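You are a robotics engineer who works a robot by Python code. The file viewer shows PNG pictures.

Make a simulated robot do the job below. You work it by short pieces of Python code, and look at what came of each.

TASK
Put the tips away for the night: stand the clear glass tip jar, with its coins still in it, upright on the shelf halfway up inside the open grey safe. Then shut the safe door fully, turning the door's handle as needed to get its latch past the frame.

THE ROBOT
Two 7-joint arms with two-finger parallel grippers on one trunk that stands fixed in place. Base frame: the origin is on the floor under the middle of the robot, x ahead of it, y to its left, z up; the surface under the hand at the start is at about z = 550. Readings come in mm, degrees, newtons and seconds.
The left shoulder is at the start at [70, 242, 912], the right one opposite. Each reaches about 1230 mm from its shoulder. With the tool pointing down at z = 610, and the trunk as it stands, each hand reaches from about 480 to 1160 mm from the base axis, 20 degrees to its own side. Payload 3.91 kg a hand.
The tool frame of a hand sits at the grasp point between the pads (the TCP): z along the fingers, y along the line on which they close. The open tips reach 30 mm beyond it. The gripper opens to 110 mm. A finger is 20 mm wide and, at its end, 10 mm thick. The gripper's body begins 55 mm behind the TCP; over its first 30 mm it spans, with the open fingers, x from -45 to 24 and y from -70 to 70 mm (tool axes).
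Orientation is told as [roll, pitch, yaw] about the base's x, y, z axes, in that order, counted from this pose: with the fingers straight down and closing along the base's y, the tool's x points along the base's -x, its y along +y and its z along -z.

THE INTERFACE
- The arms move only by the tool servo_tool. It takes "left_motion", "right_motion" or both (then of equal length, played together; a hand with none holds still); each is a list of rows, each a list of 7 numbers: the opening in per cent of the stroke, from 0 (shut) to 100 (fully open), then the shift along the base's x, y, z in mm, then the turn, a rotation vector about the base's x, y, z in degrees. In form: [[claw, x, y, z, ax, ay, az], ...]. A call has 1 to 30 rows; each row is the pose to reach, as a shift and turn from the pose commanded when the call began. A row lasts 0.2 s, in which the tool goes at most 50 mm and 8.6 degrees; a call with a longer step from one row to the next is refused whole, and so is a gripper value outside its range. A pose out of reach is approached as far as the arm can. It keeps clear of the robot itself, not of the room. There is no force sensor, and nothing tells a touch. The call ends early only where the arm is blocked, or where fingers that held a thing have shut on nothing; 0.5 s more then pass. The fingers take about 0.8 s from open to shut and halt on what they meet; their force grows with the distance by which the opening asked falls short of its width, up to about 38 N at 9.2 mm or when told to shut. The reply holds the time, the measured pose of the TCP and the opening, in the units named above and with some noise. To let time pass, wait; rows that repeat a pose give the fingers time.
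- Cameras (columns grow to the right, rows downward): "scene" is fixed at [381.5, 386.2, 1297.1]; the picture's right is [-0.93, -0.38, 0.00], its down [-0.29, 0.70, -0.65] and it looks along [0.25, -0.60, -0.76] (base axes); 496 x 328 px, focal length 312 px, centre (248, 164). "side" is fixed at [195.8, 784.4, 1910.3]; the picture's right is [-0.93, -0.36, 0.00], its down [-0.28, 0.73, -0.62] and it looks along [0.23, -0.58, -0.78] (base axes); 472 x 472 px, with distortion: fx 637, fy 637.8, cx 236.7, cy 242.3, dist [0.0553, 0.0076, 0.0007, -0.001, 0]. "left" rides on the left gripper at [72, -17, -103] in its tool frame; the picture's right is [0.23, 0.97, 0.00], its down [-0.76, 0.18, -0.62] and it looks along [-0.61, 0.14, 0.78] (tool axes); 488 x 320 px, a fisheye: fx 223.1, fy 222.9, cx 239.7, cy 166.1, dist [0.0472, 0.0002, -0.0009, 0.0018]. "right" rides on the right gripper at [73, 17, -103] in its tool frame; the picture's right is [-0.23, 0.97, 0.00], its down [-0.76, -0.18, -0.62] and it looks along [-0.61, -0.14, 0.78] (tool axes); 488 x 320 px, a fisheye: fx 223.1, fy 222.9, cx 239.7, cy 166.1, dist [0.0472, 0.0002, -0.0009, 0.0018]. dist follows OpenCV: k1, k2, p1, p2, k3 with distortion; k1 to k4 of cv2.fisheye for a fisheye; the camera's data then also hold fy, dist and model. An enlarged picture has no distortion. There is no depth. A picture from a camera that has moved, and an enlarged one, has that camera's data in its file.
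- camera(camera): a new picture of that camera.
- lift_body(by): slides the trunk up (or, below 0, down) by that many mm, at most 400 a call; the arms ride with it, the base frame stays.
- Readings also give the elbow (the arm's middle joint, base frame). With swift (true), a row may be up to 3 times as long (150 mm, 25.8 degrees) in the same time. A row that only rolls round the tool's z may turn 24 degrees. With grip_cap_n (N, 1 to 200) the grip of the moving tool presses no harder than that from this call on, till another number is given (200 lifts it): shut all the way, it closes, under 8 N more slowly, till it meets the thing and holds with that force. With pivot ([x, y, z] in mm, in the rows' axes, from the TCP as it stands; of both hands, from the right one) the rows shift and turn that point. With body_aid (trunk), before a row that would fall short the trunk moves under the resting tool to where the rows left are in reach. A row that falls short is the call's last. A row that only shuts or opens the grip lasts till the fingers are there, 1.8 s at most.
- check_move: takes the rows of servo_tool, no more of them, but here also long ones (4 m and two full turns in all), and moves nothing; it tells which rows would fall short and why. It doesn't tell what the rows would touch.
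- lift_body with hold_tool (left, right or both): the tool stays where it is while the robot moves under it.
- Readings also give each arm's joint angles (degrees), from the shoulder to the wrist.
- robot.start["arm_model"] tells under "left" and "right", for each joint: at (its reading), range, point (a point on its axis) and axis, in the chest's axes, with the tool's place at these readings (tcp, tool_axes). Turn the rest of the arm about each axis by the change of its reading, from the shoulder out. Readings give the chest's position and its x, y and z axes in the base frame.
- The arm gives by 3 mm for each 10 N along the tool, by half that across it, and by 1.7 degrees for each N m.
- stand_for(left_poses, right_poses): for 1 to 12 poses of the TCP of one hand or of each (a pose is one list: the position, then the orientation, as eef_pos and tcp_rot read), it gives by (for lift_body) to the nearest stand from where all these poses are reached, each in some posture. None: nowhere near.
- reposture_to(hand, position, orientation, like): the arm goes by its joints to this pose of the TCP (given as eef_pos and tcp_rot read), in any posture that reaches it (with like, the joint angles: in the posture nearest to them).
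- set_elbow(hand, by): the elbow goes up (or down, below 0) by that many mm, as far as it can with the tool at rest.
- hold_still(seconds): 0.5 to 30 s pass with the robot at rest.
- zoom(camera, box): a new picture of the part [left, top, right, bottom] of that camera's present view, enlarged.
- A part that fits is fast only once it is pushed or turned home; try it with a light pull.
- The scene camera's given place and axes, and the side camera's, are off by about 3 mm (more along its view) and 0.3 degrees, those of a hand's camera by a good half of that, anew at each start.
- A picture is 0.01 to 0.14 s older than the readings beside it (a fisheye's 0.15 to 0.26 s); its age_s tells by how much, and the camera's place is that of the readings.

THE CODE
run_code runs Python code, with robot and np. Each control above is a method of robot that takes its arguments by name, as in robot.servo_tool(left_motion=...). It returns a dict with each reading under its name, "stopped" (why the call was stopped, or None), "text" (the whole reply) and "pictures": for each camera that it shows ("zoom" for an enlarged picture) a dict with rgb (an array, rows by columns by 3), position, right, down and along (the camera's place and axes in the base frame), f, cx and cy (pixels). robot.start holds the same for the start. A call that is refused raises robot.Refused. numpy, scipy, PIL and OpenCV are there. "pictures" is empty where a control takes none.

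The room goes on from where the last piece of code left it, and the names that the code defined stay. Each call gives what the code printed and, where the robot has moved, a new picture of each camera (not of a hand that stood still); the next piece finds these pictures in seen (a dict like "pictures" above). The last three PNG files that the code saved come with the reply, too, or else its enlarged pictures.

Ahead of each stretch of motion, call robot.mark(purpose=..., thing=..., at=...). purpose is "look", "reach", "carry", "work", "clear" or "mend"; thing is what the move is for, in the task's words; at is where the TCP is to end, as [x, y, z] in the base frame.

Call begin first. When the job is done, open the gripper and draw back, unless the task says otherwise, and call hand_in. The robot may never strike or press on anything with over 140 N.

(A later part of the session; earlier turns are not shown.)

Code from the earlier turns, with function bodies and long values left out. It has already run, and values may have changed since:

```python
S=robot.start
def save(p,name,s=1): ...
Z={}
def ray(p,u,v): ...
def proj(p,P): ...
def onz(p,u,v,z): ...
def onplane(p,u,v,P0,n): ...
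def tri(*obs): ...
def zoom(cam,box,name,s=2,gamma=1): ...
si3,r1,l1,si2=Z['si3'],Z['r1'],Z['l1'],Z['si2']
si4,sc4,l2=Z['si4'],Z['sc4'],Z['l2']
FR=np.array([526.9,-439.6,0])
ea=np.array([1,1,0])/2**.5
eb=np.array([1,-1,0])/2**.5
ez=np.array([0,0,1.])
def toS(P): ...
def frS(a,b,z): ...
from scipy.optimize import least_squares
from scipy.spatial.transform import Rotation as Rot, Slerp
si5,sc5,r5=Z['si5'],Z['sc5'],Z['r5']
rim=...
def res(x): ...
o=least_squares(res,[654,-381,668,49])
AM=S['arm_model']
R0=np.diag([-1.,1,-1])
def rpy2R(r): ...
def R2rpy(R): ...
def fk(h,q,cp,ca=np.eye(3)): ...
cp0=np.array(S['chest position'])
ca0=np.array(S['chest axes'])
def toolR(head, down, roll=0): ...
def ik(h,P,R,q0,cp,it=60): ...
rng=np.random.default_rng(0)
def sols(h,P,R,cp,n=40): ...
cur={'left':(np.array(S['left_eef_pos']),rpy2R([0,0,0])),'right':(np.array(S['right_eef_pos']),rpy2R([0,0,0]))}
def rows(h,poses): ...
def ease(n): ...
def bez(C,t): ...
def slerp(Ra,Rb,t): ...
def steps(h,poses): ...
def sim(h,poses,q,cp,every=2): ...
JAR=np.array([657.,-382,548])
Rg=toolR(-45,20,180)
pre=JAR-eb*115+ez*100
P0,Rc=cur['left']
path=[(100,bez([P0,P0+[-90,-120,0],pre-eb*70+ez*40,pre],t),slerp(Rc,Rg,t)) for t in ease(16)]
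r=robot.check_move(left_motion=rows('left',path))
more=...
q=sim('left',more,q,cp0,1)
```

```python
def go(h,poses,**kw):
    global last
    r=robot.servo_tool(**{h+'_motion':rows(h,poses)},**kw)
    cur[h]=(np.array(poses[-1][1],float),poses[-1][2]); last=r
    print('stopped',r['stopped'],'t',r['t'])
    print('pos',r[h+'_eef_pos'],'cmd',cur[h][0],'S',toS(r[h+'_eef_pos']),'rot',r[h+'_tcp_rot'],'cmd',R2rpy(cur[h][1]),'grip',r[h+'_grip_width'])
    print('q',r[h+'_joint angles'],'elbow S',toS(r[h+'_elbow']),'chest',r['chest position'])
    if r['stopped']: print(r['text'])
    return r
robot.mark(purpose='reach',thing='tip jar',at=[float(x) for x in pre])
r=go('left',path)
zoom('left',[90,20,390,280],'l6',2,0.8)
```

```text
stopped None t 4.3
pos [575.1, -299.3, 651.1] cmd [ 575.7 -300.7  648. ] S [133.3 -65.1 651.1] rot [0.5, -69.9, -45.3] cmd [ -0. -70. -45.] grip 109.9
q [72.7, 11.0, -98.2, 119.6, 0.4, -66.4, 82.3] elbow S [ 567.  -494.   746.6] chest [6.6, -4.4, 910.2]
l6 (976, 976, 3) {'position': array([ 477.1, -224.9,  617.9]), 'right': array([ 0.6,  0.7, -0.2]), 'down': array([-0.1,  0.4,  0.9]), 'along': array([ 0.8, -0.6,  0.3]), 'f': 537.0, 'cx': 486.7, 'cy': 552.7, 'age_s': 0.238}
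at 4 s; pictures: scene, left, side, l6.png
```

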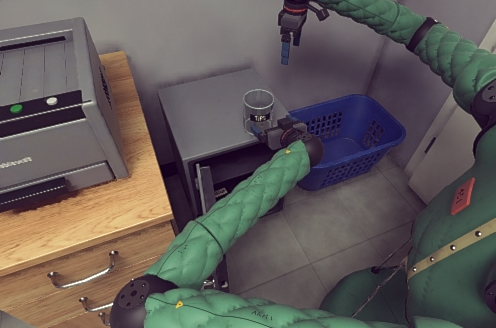

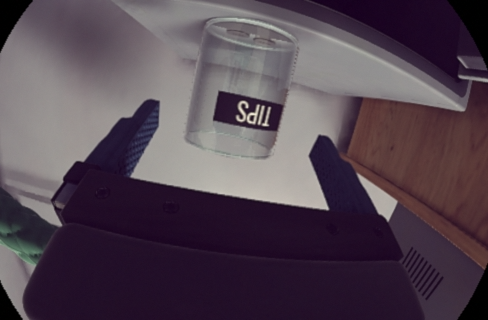

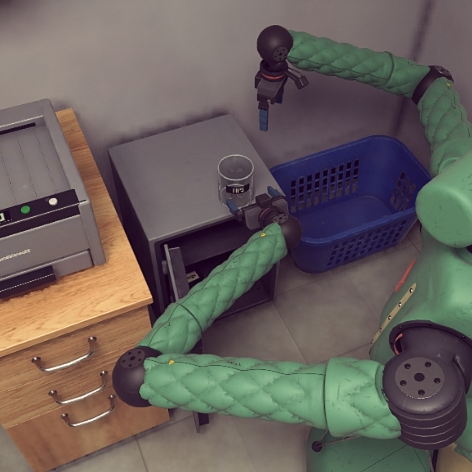

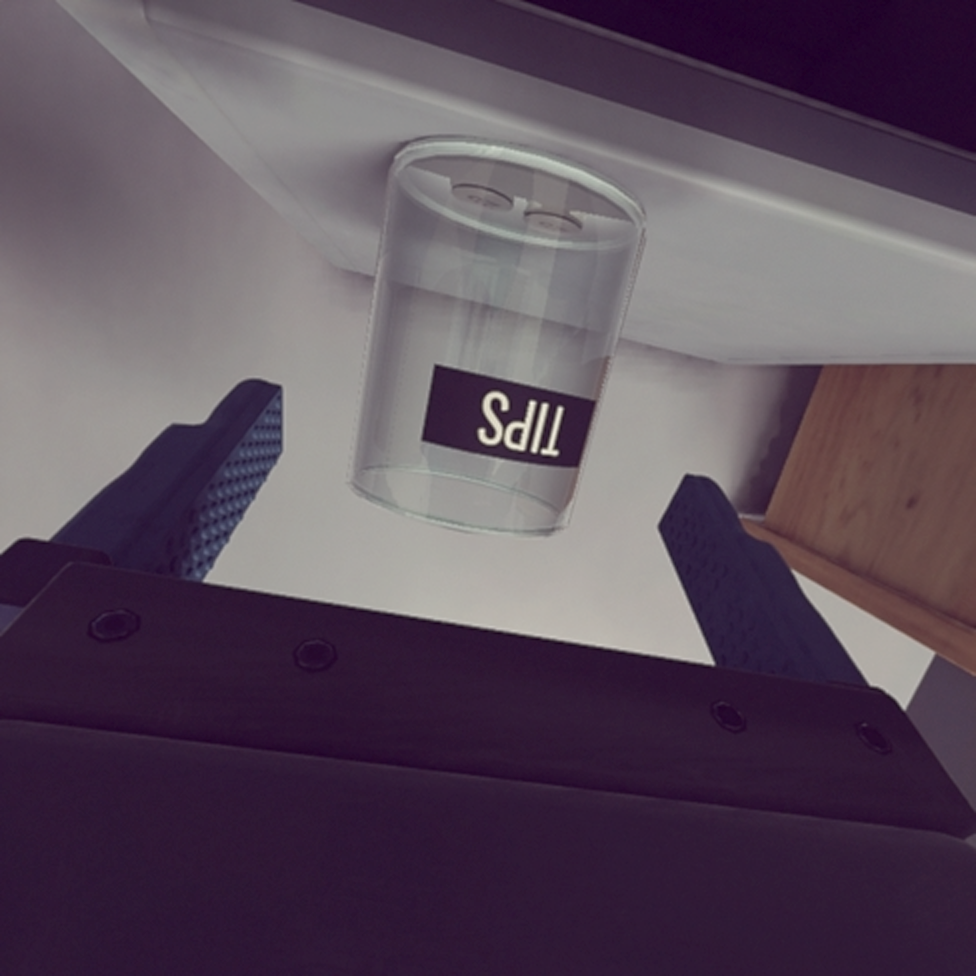

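```python
l6=Z['l6']
ang=[]
for u,v in[(388,175),(348,480),(646,228),(571,520)]:
    o,d=ray(l6,u,v);ang.append(np.degrees(np.arctan2(d@ea,d@eb)))
print(ang,toS(o))
aL,aR=np.mean(ang[:2]),np.mean(ang[2:])
for rad in(49,49.5,50):
    D=rad/np.sin(np.radians((aR-aL)/2));m=np.radians((aL+aR)/2)
    print(rad,toS(o)[:2]+D*np.array([np.sin(m),np.cos(m)]))
for ob in([(l6,553,222),(r5,307,508)],[(l6,482,198),(r5,241,412)]):
    X,e=tri(*ob);print('coin',toS(X),e)
Pm=np.array(last['left_eef_pos']);Rm=rpy2R(last['left_tcp_rot'])
for u,v in[(282,387),(283,447),(688,475),(658,527)]:
    X=onplane(l6,u,v,Pm+Rm[:,2]*30,Rm[:,2]);print('tip',Rm.T@(X-Pm),toS(X))
for u,v in[(300,50),(900,235)]: print('front edge',toS(onz(l6,u,v,546)))
for u,v in[(560,12),(950,150)]: print('opening top',toS(onplane(l6,u,v,frS(0,-3,0),eb)),toS(onplane(l6,u,v,frS(0,8,0),eb)))
print('shelf', [toS(onz(si3,u,v,300)) for u,v in[(686,544),(530,598),(375,652)]],[toS(onz(l1,u,v,300)) for u,v in[(366,333),(480,461),(580,575)]])
```

```text
[np.float64(-7.585438783975854), np.float64(-7.432923390399341), np.float64(16.379611422093646), np.float64(16.762469389392933)] [ 116.6 -187.   617.9]
49 [135.2  47.1]
49.5 [135.3  49.5]
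50 [135.5  51.9]
coin [150.1  56.9 553.4] [0.3, 0.3]
coin [120.4  49.1 554. ] [0.4, 0.4]
tip [ 10.6 -55.2  30. ] [ 78.2 -40.4 630.7]
tip [ -6.7 -55.   30. ] [ 78.4 -34.5 646.9]
tip [10.4 57.  30. ] [190.4 -40.7 631.2]
tip [-8.4 56.3 30. ] [189.7 -34.2 648.8]
front edge [ 64.8  -2.9 546. ]
front edge [254.6  -0.  546. ]
opening top [131.4  -3.  520.5] [132.3   8.  514.7]
opening top [257.5  -3.  522.4] [265.9   8.  516.6]
shelf [array([ 28.1,  53.4, 300. ]), array([167.6,  53.3, 300. ]), array([301.7,  52.9, 300. ])] [array([ 25.1,  56.9, 300. ]), array([138.5,  53.8, 300. ]), array([270.2,  51.9, 300. ])]
at 4 s; pictures: none, as the robot has not moved
```

```python
G=frS(133.7,42,631)
robot.mark(purpose='reach',thing='tip jar',at=[float(x) for x in G])
P0,Rc=cur['left']
r=go('left',[(100,P0+(G-P0)*t,Rg) for t in ease(7)]+[(0,G,Rg)],grip_cap_n=28)
zoom('side',[190,130,300,240],'si7',2,0.8)
```

```text
stopped None t 7.3
pos [651.9, -375.0, 633.6] cmd [ 651.1 -374.8  631. ] S [134.1  42.7 633.6] rot [0.1, -69.9, -45.0] cmd [ -0. -70. -45.] grip 95.4
q [73.1, 4.5, -97.4, 104.7, 2.2, -57.8, 81.8] elbow S [ 527.4 -448.1  749.1] chest [6.6, -3.6, 911.8]
si7 (944, 944, 3) {'position': array([ 195.8,  784.4, 1910.3]), 'right': array([-0.9, -0.4,  0. ]), 'down': array([-0.3,  0.7, -0.6]), 'along': array([ 0.2, -0.6, -0.8]), 'f': 5468.0, 'cx': 401.1, 'cy': 962.7, 'age_s': 0.123}
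at 7 s; pictures: scene, left, side, si7.png
```

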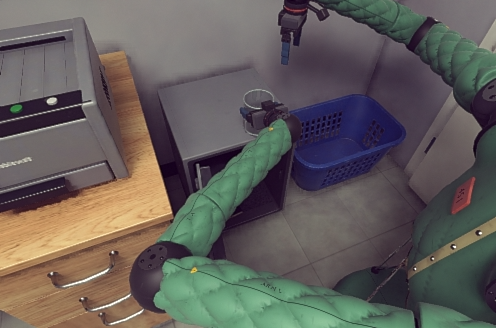

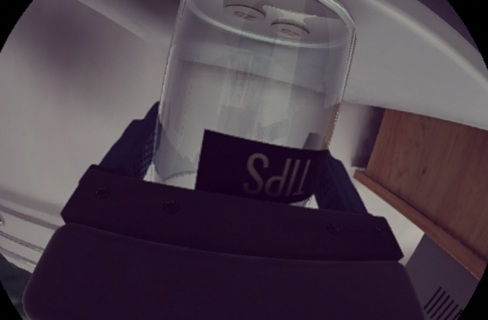

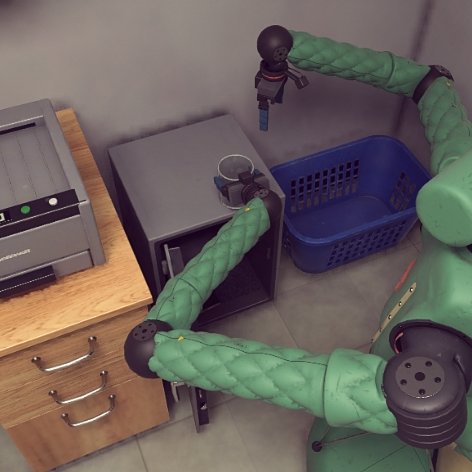

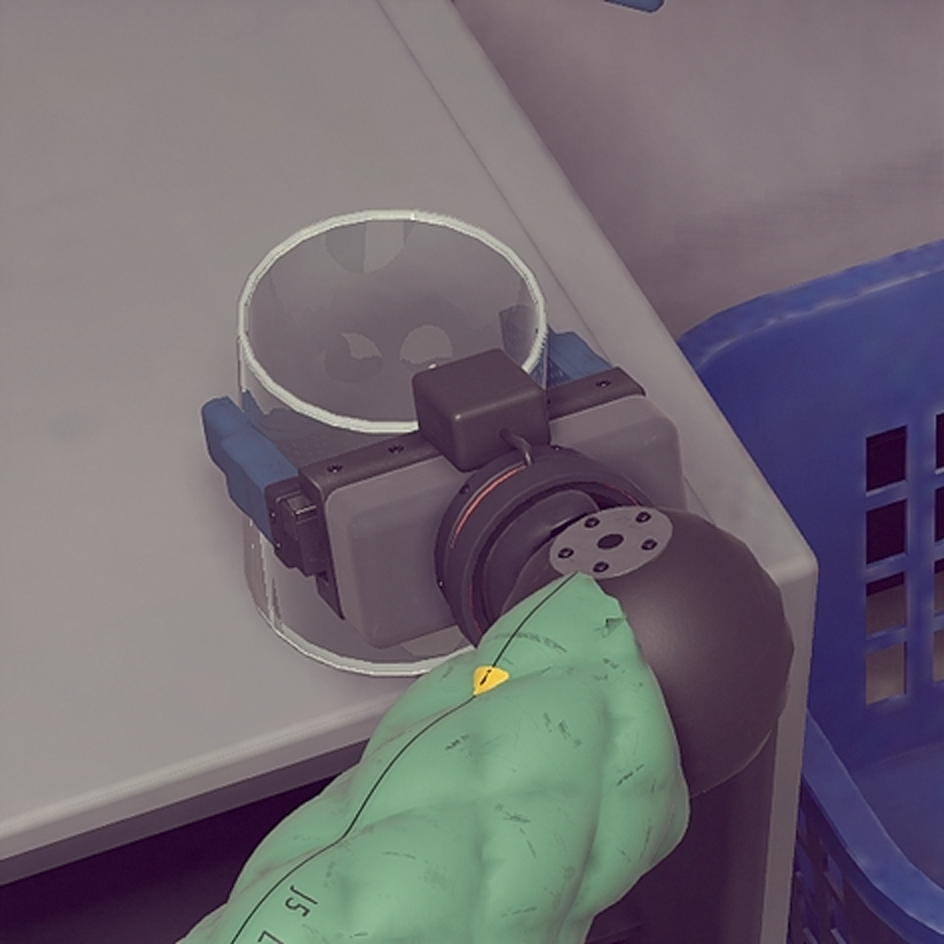

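```python
from scipy.interpolate import BSpline
def spline(C,n,k=3):
    C=np.array(C,float);k=min(k,len(C)-1)
    t=np.r_[[0]*k,np.linspace(0,1,len(C)-k+1),[1]*k];s=BSpline(t,C,k)(np.linspace(0,1,600))
    L=np.r_[0,np.cumsum(np.linalg.norm(np.diff(s[:,:3],axis=0),axis=1))]
    return np.stack([np.interp(ease(n)*L[-1],L,s[:,i]) for i in range(C.shape[1])],1)
ref=zoom('left',[140,0,380,120],'l8',2,0.7)
C=[toS(G),(134,40,660),(140,-30,665),(148,-115,655),(155,-112,540),(160,-112,425),(162,-85,416)]
pts=spline(C,18);print(pts)
path=[(0,frS(*p),Rg) for p in pts];print(steps('left',path))
print(robot.check_move(left_motion=rows('left',path))['text'])
robot.mark(purpose='carry',thing='tip jar',at=[float(x) for x in path[-1][1]])
r=go('left',path)
zoom('left',[140,0,380,120],'l9',2,0.7)
zoom('left',[30,0,460,300],'l10',2,0.6)
```

```text
l8 (976, 976, 3) {'position': array([ 554.7, -299.9,  601.5]), 'right': array([ 0.6,  0.7, -0.2]), 'down': array([-0.1,  0.4,  0.9]), 'along': array([ 0.8, -0.6,  0.3]), 'f': 673.2, 'cx': 386.7, 'cy': 907.9, 'age_s': 0.255}
[[ 133.9   39.9  640.4]
 [ 134.7   31.7  651. ]
 [ 136.    16.3  658.3]
 [ 137.8   -4.   661.6]
 [ 139.9  -27.6  662.1]
 [ 142.3  -53.6  660.6]
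 [ 145.1  -80.7  653.7]
 [ 148.2 -102.1  634.5]
 [ 150.7 -110.5  605.8]
 [ 152.6 -112.6  575.8]
 [ 154.3 -112.7  546.3]
 [ 155.7 -112.4  518.2]
 [ 157.  -111.7  492. ]
 [ 158.2 -110.   468.5]
 [ 159.3 -106.6  448.1]
 [ 160.3 -101.1  431.9]
 [ 161.3  -93.3  420.9]
 [ 162.   -85.   416. ]]
(np.float64(30.166624454126477), np.float64(0.0))
every row is in reach
stopped None t 11.3
pos [582.5, -263.2, 417.4] cmd [ 581.3 -264.9  416. ] S [164.  -85.4 417.4] rot [0.0, -70.0, -44.9] cmd [ -0. -70. -45.] grip 95.4
q [57.7, 14.5, -107.0, 106.2, -22.8, -54.2, 91.4] elbow S [ 546.7 -561.3  618. ] chest [7.9, -4.6, 910.1]
l9 (976, 976, 3) {'position': array([ 484.6, -189.2,  385.3]), 'right': array([ 0.6,  0.7, -0.2]), 'down': array([-0.1,  0.4,  0.9]), 'along': array([ 0.8, -0.6,  0.3]), 'f': 673.2, 'cx': 386.7, 'cy': 907.9, 'age_s': 0.243}
l10 (976, 976, 3) {'position': array([ 484.6, -189.2,  385.3]), 'right': array([ 0.6,  0.7, -0.2]), 'down': array([-0.1,  0.4,  0.9]), 'along': array([ 0.8, -0.6,  0.3]), 'f': 227.6, 'cx': 488.1, 'cy': 488.1, 'age_s': 0.243}
at 11 s; pictures: scene, left, side, l8.png, l9.png, l10.png
```

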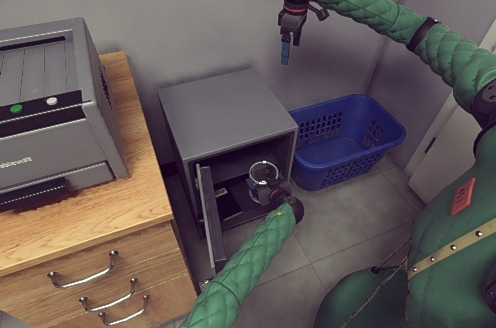

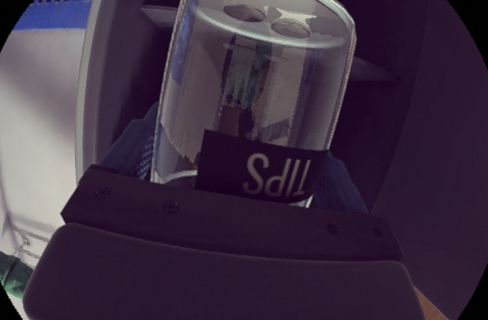

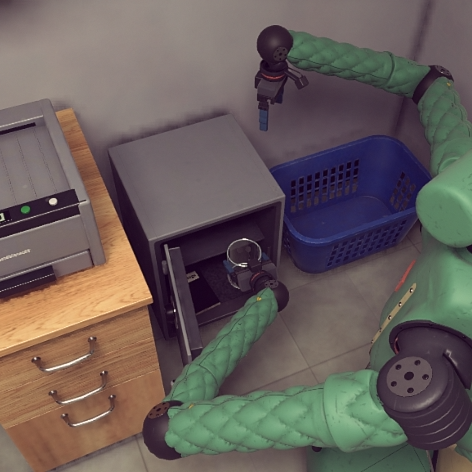

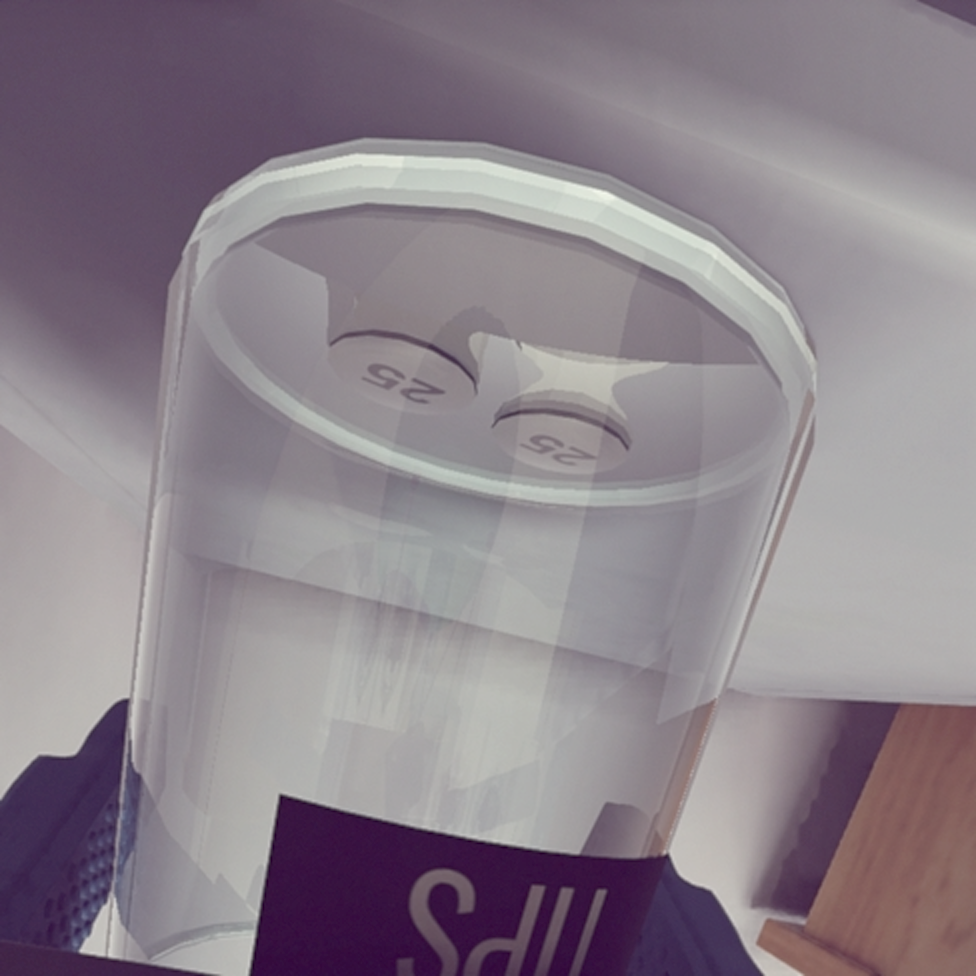

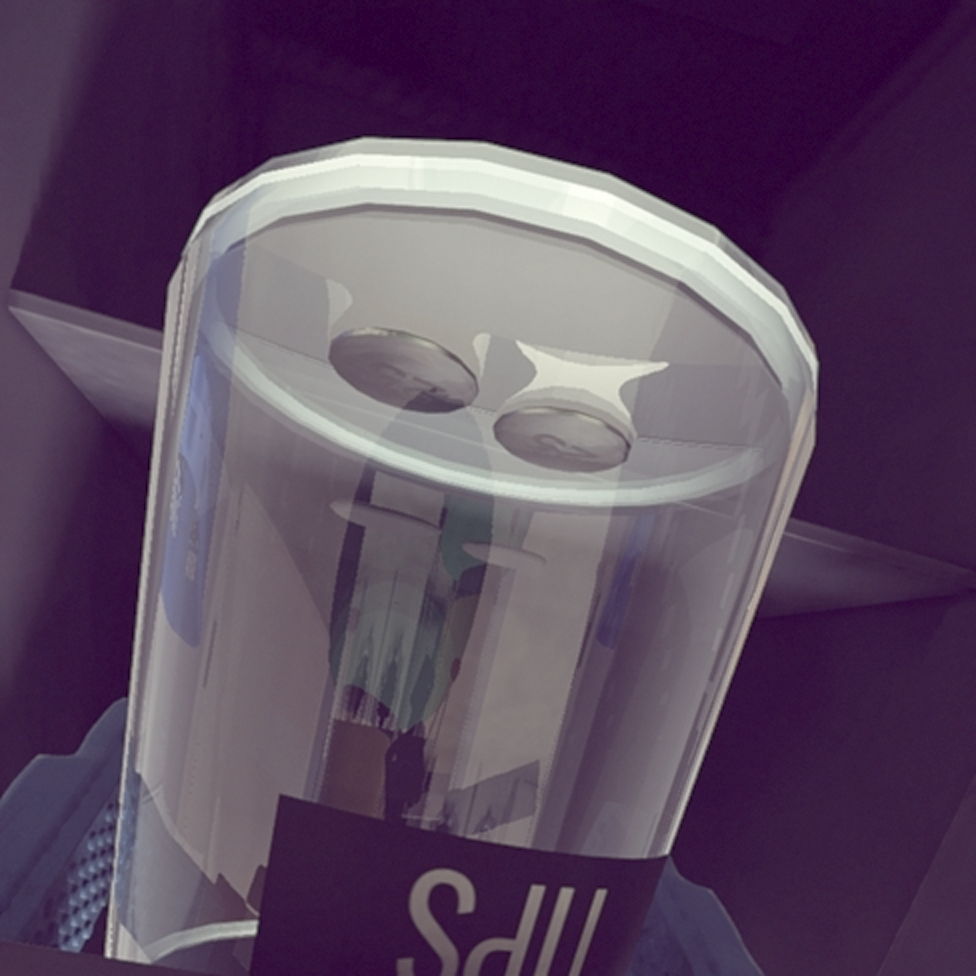

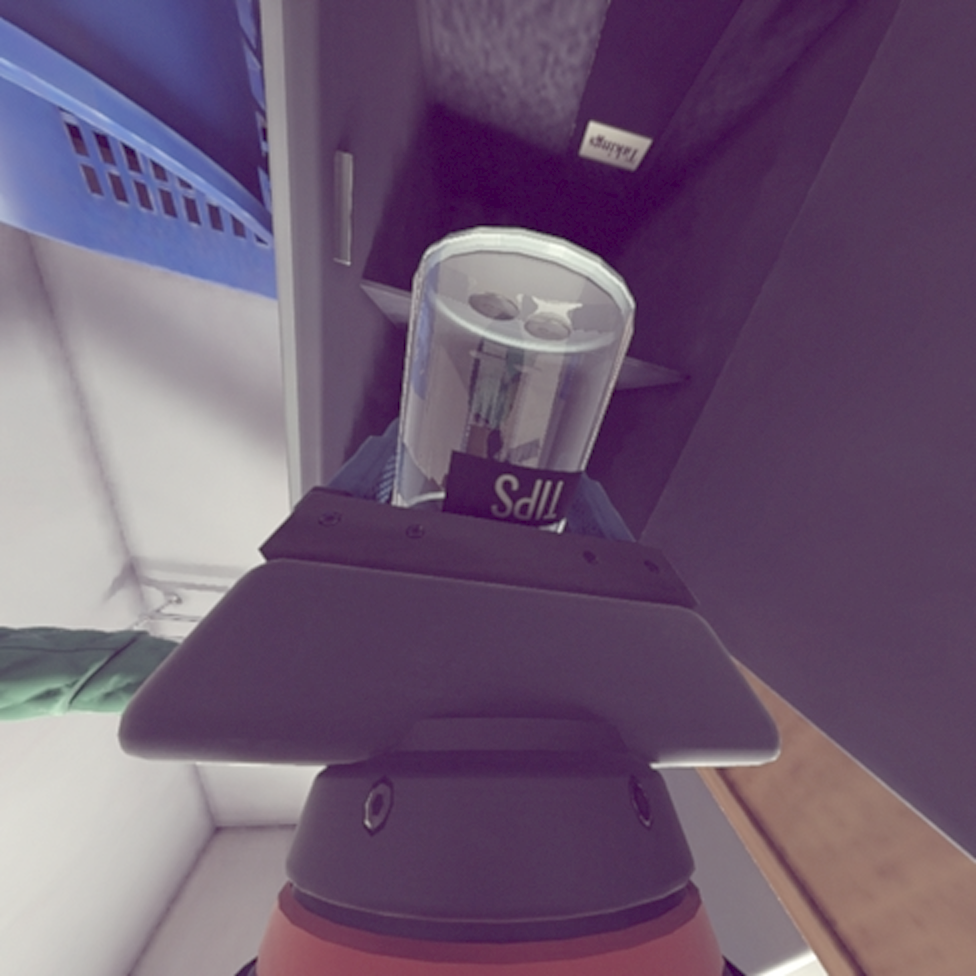

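```python
l8,l9,l10=Z['l8'],Z['l9'],Z['l10']
for ob in([(l9,8,307),(si3,686,544),(l1,366,333)],[(l9,8,307),(l1,366,333)]):
    X,e=tri(*ob);print('shelf corner',toS(X),e)
for u,v in[(8,307),(160,348),(790,530),(970,580)]: print(toS(onplane(l9,u,v,frS(0,54,0),eb)))
X,e=tri((l10,343,264),(si3,703,578),(l1,388,300));print('keeper top',toS(X),e)
X,e=tri((l10,344,152),(si3,702,624),(l1,440,331));print('keeper bot',toS(X),e)
for ob in([(l8,562,440),(l6,553,222),(r5,307,508)],[(l8,403,374),(l6,482,198),(r5,241,412)]):
    X,e=tri(*ob);print('coin',toS(X),e)
bp=[(272,158),(365,138),(485,142),(610,175),(715,228),(785,290)]
for z in(546,548,550): print(z,[toS(onz(l8,u,v,z))[:2] for u,v in bp])
def swivel(h,q,cp):
    p,R,pts,ax=fk(h,q,cp,ca0);s,e,w=pts[1],pts[3],pts[5];n=(w-s)/np.linalg.norm(w-s)
    u=ez-n*(ez@n);u/=np.linalg.norm(u);v=np.cross(u,n);return np.degrees(np.arctan2((e-s)@u,(e-s)@v))
for q in([77.3,31.6,-59.9,110.0,86.8,-115.3,74.7],[72.7,11.0,-98.2,119.6,0.4,-66.4,82.3],[73.1,4.5,-97.4,104.7,2.2,-57.8,81.8],last['left_joint angles']):print('swivel',swivel('left',q,cp0))
def segd(P,A,B):
    t=np.clip(((P-A)@(B-A))/((B-A)@(B-A)),0,1);return np.linalg.norm(P-A-t[:,None]*(B-A),axis=1).min()
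edge=np.vstack([np.linspace([747,-183,506],[561,84,506],30),np.linspace([782,-170,516],[581,119,516],30)])
for head,a,b,z in[(-45,164,-85,417),(-45,165,130,385),(-45,140,125,385),(-35,150,125,385),(-30,160,125,385)]:
  for dz in(0,100):
    q,e,pts=ik('left',frS(a,b,z),toolR(head,20,180),last['left_joint angles'],cp0+ez*dz)
    print(head,a,dz,q,round(e,3),toS(pts[3]),'sw',round(swivel('left',q,cp0)),'clear',segd(edge,pts[4],pts[5]),segd(edge,pts[3],pts[5]))
```

```text
shelf corner [ 29.8  53.8 302.9] [3.1, 2.3, 2.6]
shelf corner [ 29.9  55.5 303. ] [2.6, 2.6]
[ 33.1  54.  302.6]
[ 78.   54.  301.8]
[300.   54.  301.5]
[376.1  54.  300.7]
keeper top [ 34.8  11.3 307.1] [4.4, 1.7, 2.8]
keeper bot [ 34.6  12.8 245.2] [3.4, 3.8, 0.8]
coin [150.5  56.9 553.7] [0.8, 0.1, 0.7]
coin [120.8  49.2 554. ] [0.7, 0.1, 0.7]
546 [array([101.2,  25.6]), array([112. ,  17.6]), array([124.6,  12.5]), array([138.1,  11. ]), array([151.5,  13. ]), array([164.3,  18.5])]
548 [array([101.8,  21.8]), array([112.2,  14.1]), array([124.3,   9.2]), array([137.4,   7.7]), array([150.3,   9.7]), array([162.6,  15. ])]
550 [array([102.4,  18. ]), array([112.4,  10.6]), array([124.1,   5.9]), array([136.6,   4.5]), array([149.1,   6.4]), array([161. ,  11.5])]
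swivel -23.237650765004123
swivel -8.252646918060996
swivel -7.593231842768575
swivel -11.634263215789831
-45 164 0 [  57.6   14.2 -107.1  105.2  -22.5  -53.3   91.6] 0.0 [ 543.5 -561.   616.6] sw -11 clear 69.5821252119965 86.56613489311145
-45 164 100 [  51.1   12.7 -108.3   95.1  -32.3  -48.1   97.5] 0.0 [ 509.  -576.4  665.6] sw -14 clear 95.14465624015519 111.48692803406608
-45 165 0 [  58.9   -3.6 -103.5   71.8  -18.8  -36.5   94.7] 0.0 [ 432.1 -433.6  626.1] sw -10 clear 54.214316814418986 74.60026868412588
-45 165 100 [  51.2   -6.9 -102.8   58.9  -33.   -30.1  103.6] 0.0 [ 377.7 -444.3  670.8] sw -15 clear 96.0710294641561 116.58803338604989
-45 140 0 [  58.2   -4.7 -103.7   72.6  -18.7  -38.5   94.1] 0.0 [ 422.  -430.   621.4] sw -11 clear 59.80418068826767 81.81959279697948
-45 140 100 [  50.7   -7.8 -103.6   59.9  -32.2  -32.2  102.8] 0.0 [ 368.9 -441.7  668.1] sw -16 clear 106.04866658407471 128.67016887014222
-35 150 0 [  56.3   -5.9 -101.9   72.   -18.1  -48.4   94.3] 0.0 [ 405.8 -429.5  608.1] sw -15 clear 65.08079312839969 84.39500495089167
-35 150 100 [  49.6   -9.2 -102.9   59.1  -28.9  -41.9  102.2] 0.0 [ 353.7 -438.6  662.5] sw -18 clear 115.2348700141101 139.85363263928525
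-30 160 0 [  55.4   -6.4 -100.8   71.3  -18.   -52.8   94.7] 0.0 [ 398.9 -429.6  602.5] sw -16 clear 67.98511959210134 84.47055764800676
-30 160 100 [  49.    -9.8 -102.1   58.4  -27.8  -46.2  102.3] 0.0 [ 346.8 -437.8  659.6] sw -19 clear 118.49924554030902 143.38190451636544
at 11 s; pictures: none, as the robot has not moved
```

```python
PL=frS(175,125,384.5)
robot.mark(purpose='carry',thing='tip jar',at=[float(x) for x in PL])
r=robot.lift_body(by=100,hold_tool='left');print(r['text'])
q,e,pts=ik('left',PL,Rg,r['left_joint angles'],np.array(r['chest position']));cl=segd(edge,pts[4],pts[5]);print('clear',cl)
dev=np.array(r['left_eef_pos'])-cur['left'][0];print(dev)
if cl>80 and np.linalg.norm(dev)<6 and not r['stopped']:
    pts=spline([toS(cur['left'][0]),(166,-30,408),(172,60,404),(175,122,404),(175,125,396),(175,125,389)],12)
    r=go('left',[(0,frS(*p),Rg) for p in pts])
    zoom('left',[140,0,380,120],'l11',2,0.6)
```

```text
t: 13.5
left_eef_pos: [581.8, -264.4, 417.0]
left_tcp_rot: [0.0, -70.0, -44.9]
left_grip_width: 95.4
left_joint angles: [51.4, 13.0, -108.6, 96.1, -32.6, -49.1, 97.6]
left_elbow: [479.2, 329.6, 668.9]
right_eef_pos: [600.8, -499.1, 904.5]
right_tcp_rot: [0.2, 0.2, -0.1]
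right_grip_width: 109.8
right_joint angles: [40.5, 71.4, -21.2, 119.7, 87.1, -114.6, 38.7]
right_elbow: [216.1, -749.2, 892.9]
trunk travel left (down, up): [-457.0, 483.0]
chest position: [7.9, -3.2, 1011.0]
chest axes: [[1.0, 0.0, -0.0077], [0.0, 1.0, 0.0044], [0.0077, -0.0044, 1.0]]
clear 90.57636714844172
[0.5 0.5 1. ]
stopped None t 16.3
pos [741.1, -402.8, 389.8] cmd [ 739.  -404.2  389. ] S [177.5 125.4 389.8] rot [0.0, -70.0, -44.9] cmd [ -0. -70. -45.] grip 95.4
q [52.7, -4.7, -103.5, 62.8, -31.9, -31.8, 103.3] elbow S [ 398.5 -452.3  679.8] chest [8.3, -6.4, 1009.8]
l11 (976, 976, 3) {'position': array([ 642.8, -329.2,  358.2]), 'right': array([ 0.6,  0.7, -0.2]), 'down': array([-0.1,  0.4,  0.9]), 'along': array([ 0.8, -0.6,  0.3]), 'f': 673.2, 'cx': 386.7, 'cy': 907.9, 'age_s': 0.227}
at 16 s; pictures: scene, right, left, side, l11.png
```

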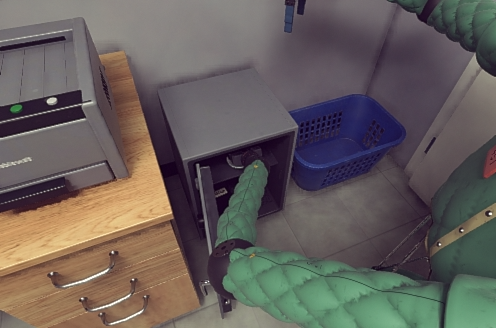

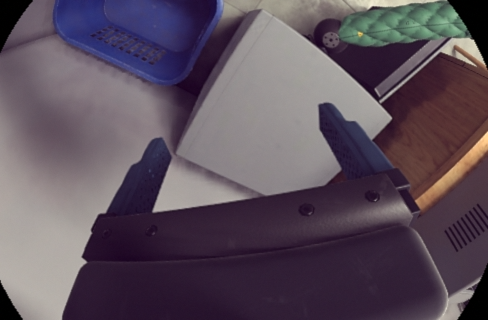

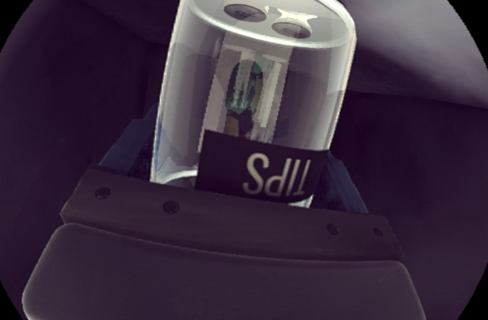

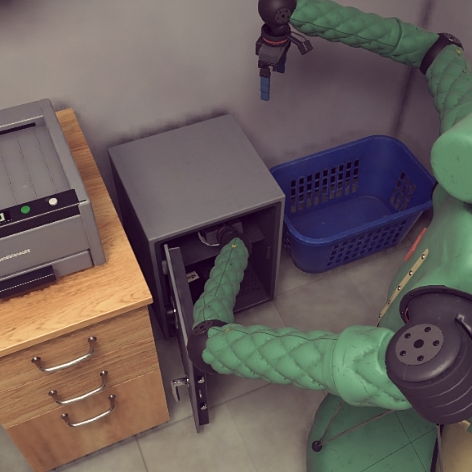

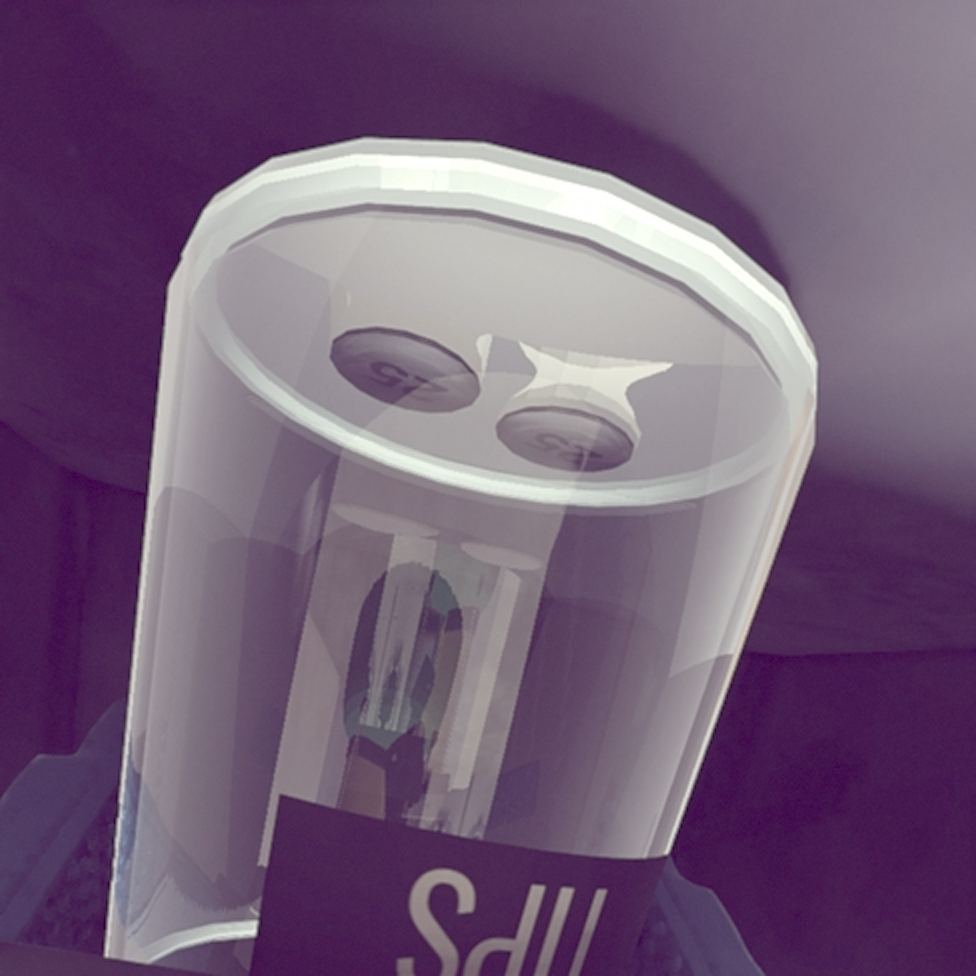

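```python
r=go('left',[(0,frS(175,125,386),Rg),(0,frS(175,125,383.5),Rg)])
zoom('left',[140,0,380,120],'l12',2,0.6)
```

```text
stopped None t 17.1
pos [740.4, -402.2, 385.3] cmd [ 739.  -404.2  383.5] S [177.4 124.5 385.3] rot [0.2, -69.9, -45.0] cmd [ -0. -70. -45.] grip 95.4
q [52.2, -5.0, -103.3, 62.1, -32.4, -31.4, 103.5] elbow S [ 398.9 -451.3  678.1] chest [7.9, -6.3, 1009.9]
l12 (976, 976, 3) {'position': array([ 642.8, -328.3,  354.6]), 'right': array([ 0.6,  0.7, -0.2]), 'down': array([-0.1,  0.4,  0.9]), 'along': array([ 0.8, -0.6,  0.3]), 'f': 673.2, 'cx': 386.7, 'cy': 907.9, 'age_s': 0.224}
at 17 s; pictures: scene, left, side, l12.png
```

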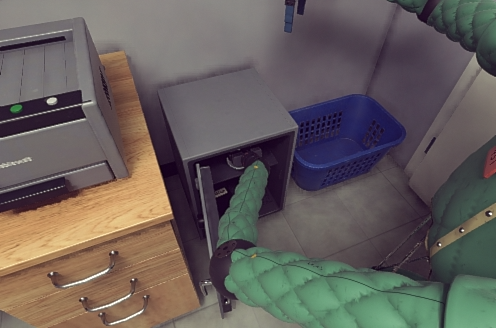

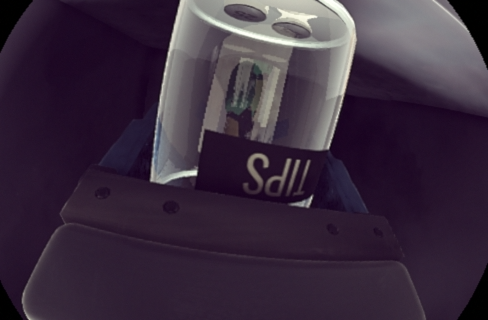

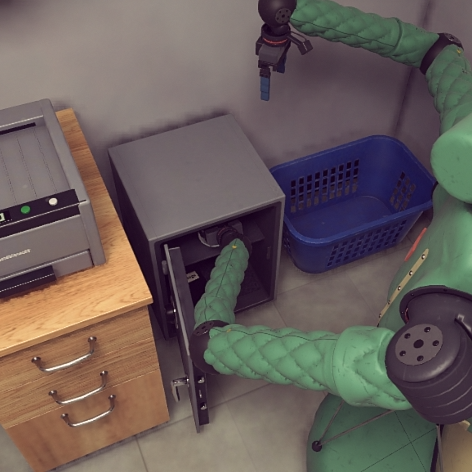

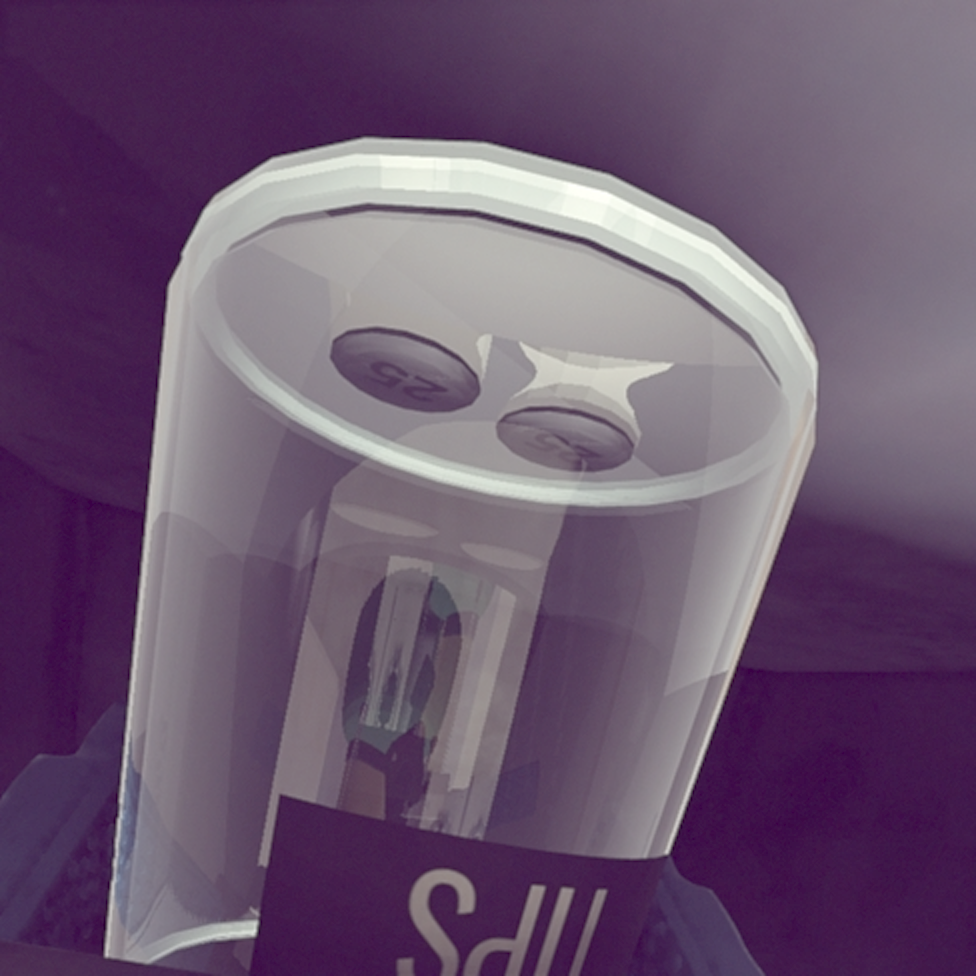

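```python
P0=cur['left'][0];OUT=frS(178,-90,395)
robot.mark(purpose='clear',thing='tip jar',at=[float(x) for x in OUT])
r=go('left',[(100,P0,Rg)]+[(100,P0+(OUT-P0)*t,Rg) for t in ease(9)])
zoom('left',[150,0,350,160],'l13',2,0.6)
zoom('side',[160,350,230,420],'si13',2,0.7)
```

```text
stopped None t 20.5
pos [591.5, -249.1, 395.9] cmd [ 589.1 -250.1  395. ] S [180.4 -89.  395.9] rot [0.2, -69.8, -45.0] cmd [ -0. -70. -45.] grip 110.2
q [50.1, 14.1, -108.1, 94.1, -34.9, -46.7, 99.0] elbow S [ 512.4 -590.   656.2] chest [6.9, -3.9, 1011.3]
l13 (976, 976, 3) {'position': array([ 492.5, -174.5,  363.9]), 'right': array([ 0.6,  0.7, -0.2]), 'down': array([-0.1,  0.4,  0.9]), 'along': array([ 0.8, -0.6,  0.3]), 'f': 844.0, 'cx': 430.3, 'cy': 911.3, 'age_s': 0.247}
si13 (944, 944, 3) {'position': array([ 195.8,  784.4, 1910.3]), 'right': array([-0.9, -0.4,  0. ]), 'down': array([-0.3,  0.7, -0.6]), 'along': array([ 0.2, -0.6, -0.8]), 'f': 8603.4, 'cx': 1033.5, 'cy': -1444.9, 'age_s': 0.115}
at 21 s; pictures: scene, left, side, l13.png, si13.png
```

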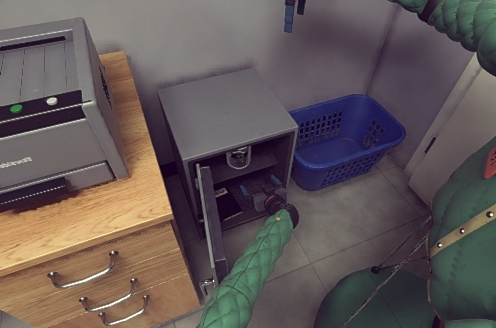

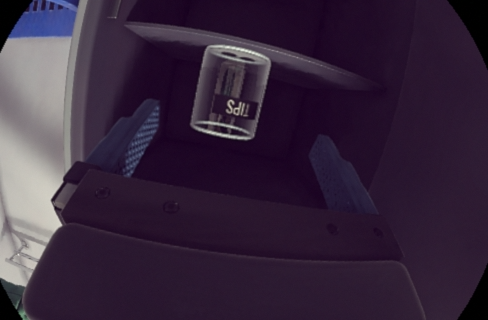

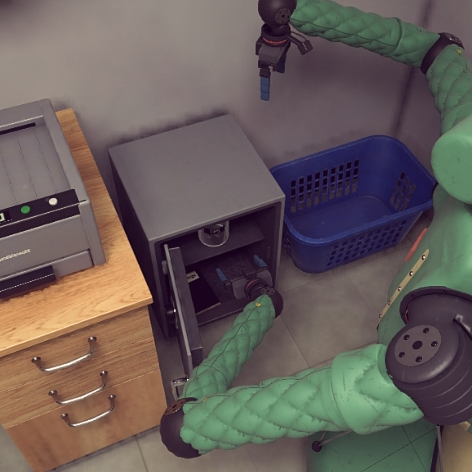

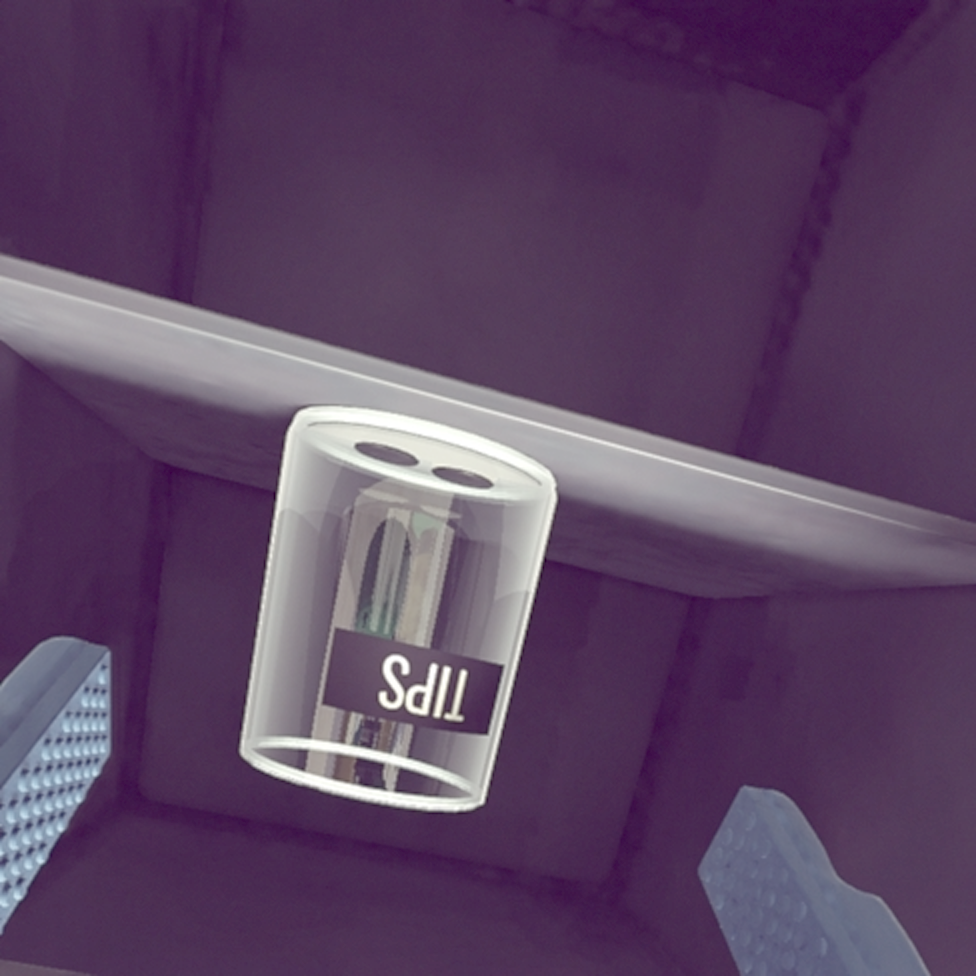

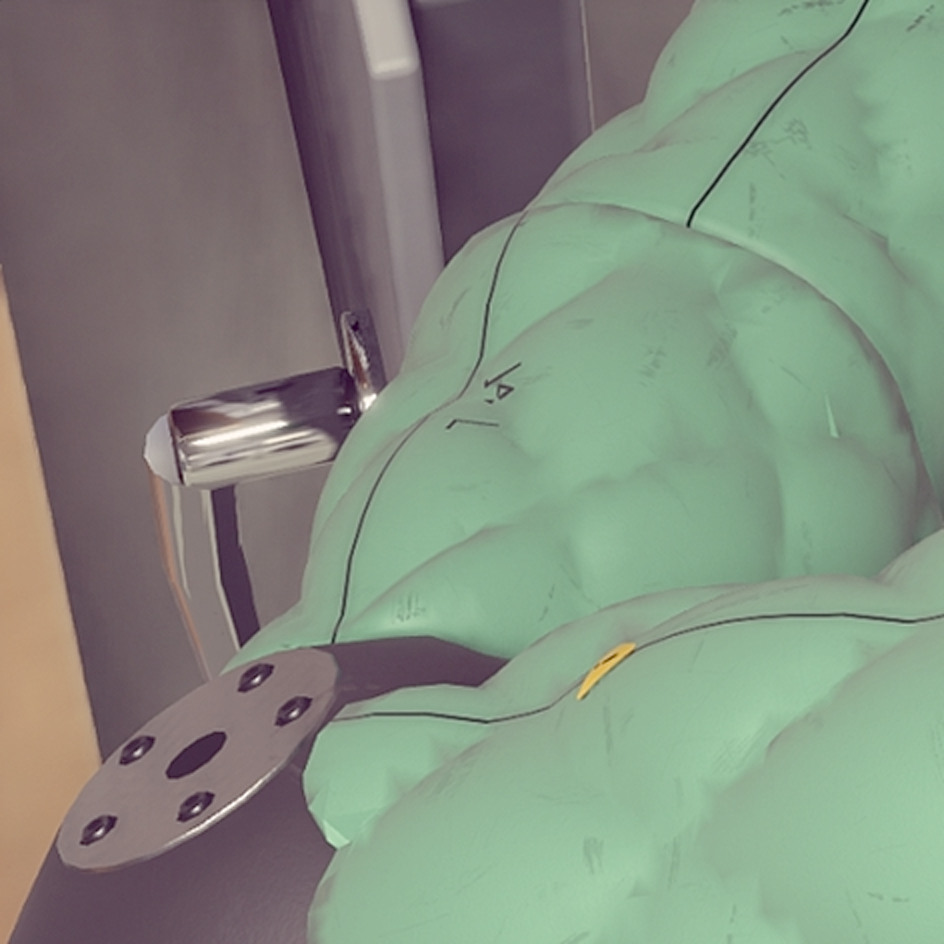

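```python
l13=Z['l13']
print('coins',toS(onz(l13,387,454,306.5)),toS(onz(l13,462,478,306.5)))
X,e=tri((si3,290,638),(l1,636,651));print('hinge',toS(X),e)
L0=S['pictures']['left']
for z in(450,600,700):print('stool',onz(L0,395,180,z),onz(L0,362,185,z))
print('stool foot',onz(L0,360,85,0))
HG=np.array([378.,-12])
def door(th,r,n,z):
    t=np.radians(th);p=HG+r*np.array([-np.cos(t),-np.sin(t)])+n*np.array([np.sin(t),-np.cos(t)]);return frS(p[0],p[1],z)
def toD(P,th):
    t=np.radians(th);s=toS(P);d=s[:2]-HG;return np.array([d@[-np.cos(t),-np.sin(t)],d@[np.sin(t),-np.cos(t)],s[2]])
for P in([581.3,118.9,515],[782.4,-170.3,516],[655,102,277],[624,81,276],onz(l2,797,100,517)):print(toD(P,100))
Rp=toolR(-68,20,180)
def tcp4tip(T,R):return T-R[:,2]*30
A=tcp4tip(door(100,322,22,400),Rp);print(toS(A))
pts=spline([toS(cur['left'][0]),(200,-260,400),(300,-430,408),(440,-435,410),(482,-410,410),toS(A)],18)
path=[(100*(1-min(1,t*1.6)),frS(*p),slerp(Rg,Rp,np.clip((t-.35)/.55,0,1))) for p,t in zip(pts,ease(18))]
print(pts,steps('left',path))
cp=np.array(last['chest position'])
q=last['left_joint angles']
vedge=np.vstack([edge,np.linspace([561,84,30],[561,84,506],30),np.linspace([581,119,30],[581,119,516],30)])
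for g,P,R in path:
    q,e,p=ik('left',P,R,q,cp);print(q,p[3],toS(p[5]),round(segd(vedge,p[4],p[5])),round(segd(vedge,P-R[:,2]*55-R[:,1]*75,P-R[:,2]*55+R[:,1]*75)),round(segd(vedge,P+R[:,2]*30,p[5])))
push=[(0,tcp4tip(door(100-75*t,322,22-18*min(1,t*4),400-40*t),Rp),Rp) for t in ease(22)]
sim('left',push,q,cp,4)
print(robot.check_move(left_motion=rows('left',path+push[1::2]))['text'])
```

```text
coins [162.8 123.3 306.5] [191.2 131.9 306.5]
hinge [383.3 -10.7 440.7] [0.8, 0.8]
stool [949.5 688.9 450. ] [998.2 562.6 450. ]
stool [852.5 496.4 600. ] [886.4 408.3 600. ]
stool [787.7 368.  700. ] [811.9 305.5 700. ]
stool foot [765.  659.8   0. ]
[348.8  -5.3 515. ]
[ -3.4  -6.4 516. ]
[292.7  45.4 277. ]
[293.3   8.  276. ]
[349.6  -0.9 517. ]
[ 466.6 -351.2  410.3]
[[ 179.9 -103.8  395.4]
 [ 182.8 -123.1  396. ]
 [ 187.1 -147.5  396.8]
 [ 193.  -176.6  397.7]
 [ 201.2 -209.6  398.8]
 [ 212.3 -245.5  400.1]
 [ 226.8 -283.3  401.5]
 [ 245.6 -321.2  403.1]
 [ 269.6 -357.3  404.8]
 [ 299.1 -389.   406.4]
 [ 333.6 -413.3  407.8]
 [ 371.5 -427.1  408.8]
 [ 408.9 -429.9  409.5]
 [ 442.5 -424.6  409.8]
 [ 466.3 -408.1  410. ]
 [ 471.7 -384.2  410.1]
 [ 469.7 -364.8  410.2]
 [ 466.6 -351.2  410.3]] (np.float64(43.343680888146466), np.float64(3.1731679096045977))
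[  49.6   15.  -108.4   94.6  -35.8  -46.5   99.5] [466.3 346.9 658.4] [ 179.9 -282.4  460.3] 94 139 200
[  49.2   16.7 -108.8   96.8  -36.6  -47.3   99.4] [461.6 362.7 658.2] [ 182.8 -301.7  460.9] 103 139 200
[  48.8   18.9 -109.4   99.4  -37.8  -48.1   99.4] [455.  382.8 658.5] [ 187.1 -326.1  461.7] 115 138 200
[  48.4   21.5 -110.   102.3  -39.3  -48.9   99.5] [446.4 406.9 659.8] [ 193.1 -355.2  462.6] 131 137 199
[  47.8   24.6 -110.8  105.4  -41.2  -49.6   99.8] [435.5 434.8 662.5] [ 201.3 -388.2  463.7] 150 134 193
[  47.3   28.2 -111.7  108.5  -43.6  -49.9  100.4] [422.2 466.  667.5] [ 212.3 -424.1  465. ] 171 118 182
[  46.8   32.2 -112.6  111.4  -46.4  -49.8  101.4] [406.6 499.8 675.7] [ 226.8 -461.9  466.5] 193 93 168
[  47.5   36.9 -114.1  113.8  -50.8  -45.9  103.6] [392.7 538.8 694.8] [ 255.3 -499.5  468. ] 206 75 147
[  48.2   41.9 -115.3  115.3  -56.4  -41.   107.1] [375.7 577.4 717.4] [ 289.1 -534.8  469.7] 216 70 125
[  49.1   46.9 -115.8  115.9  -63.5  -35.4  112.5] [356.3 613.3 742. ] [ 328.4 -565.2  471.3] 229 83 101
[  49.9   51.5 -115.3  115.4  -73.   -29.5  120.9] [336.9 643.2 766.1] [ 372.5 -587.6  472.7] 239 92 78
[  51.2   54.8 -114.6  113.6  -85.9  -24.5  133.6] [324.2 663.4 787.4] [ 419.3 -599.2  473.8] 243 103 62
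[  54.6   56.1 -116.2  110.8 -100.6  -22.4  149.4] [328.1 671.5 808.1] [ 465.  -599.5  474.4] 245 114 57
[  60.1   55.5 -120.7  107.6 -112.   -23.6  163.1] [348.  668.8 829.9] [ 505.8 -591.6  474.7] 246 118 41
[  64.8   53.3 -124.8  104.4 -118.1  -25.4  171.8] [374.7 656.6 845.2] [ 535.9 -572.6  474.9] 239 112 34
[  66.7   50.8 -126.2  102.7 -115.9  -26.   172. ] [396.1 641.  847.6] [ 541.6 -548.6  475.1] 220 92 28
[  66.5   49.3 -125.1  101.8 -114.8  -25.2  171.8] [405.7 630.8 842.6] [ 539.5 -529.2  475.1] 203 73 31
[  66.2   48.2 -124.3  101.3 -113.9  -24.5  171.4] [411.8 623.5 838.3] [ 536.4 -515.6  475.2] 190 60 34
0 [  65.2   48.4 -123.3  102.  -112.9  -23.8  169.6] 0.0 elb [ 668.4 -837.1  833.1] wr [ 527.2 -517.7  474.4]
4 [  56.3   49.  -115.2  106.7 -102.8  -19.   153.6] 0.0 elb [ 648.3 -860.1  788.2] wr [ 458.6 -524.5  468.8]
8 [  46.4   44.9 -107.5  110.   -77.5  -17.   122.4] 0.0 elb [ 613.5 -853.4  722.6] wr [ 361.8 -509.4  460.1]
12 [  47.6   34.4 -112.4  108.7  -59.6  -25.   106.3] 0.0 elb [ 590.3 -764.6  687.9] wr [ 269.4 -462.7  450.3]
16 [  48.2   24.3 -113.6  103.7  -51.4  -29.1  101.6] 0.0 elb [ 553.6 -680.1  663.4] wr [ 203.8 -399.   441.5]
20 [  48.5   18.2 -113.2   98.7  -47.9  -29.5  100.8] 0.0 elb [ 525.  -630.   653.7] wr [ 172.3 -349.3  436. ]
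21 [  48.6   17.3 -113.1   97.9  -47.5  -29.4  100.8] 0.0 elb [ 520.9 -623.5  652.8] wr [ 168.7 -342.   435.2]
every row is in reach
at 21 s; pictures: scene, side
```

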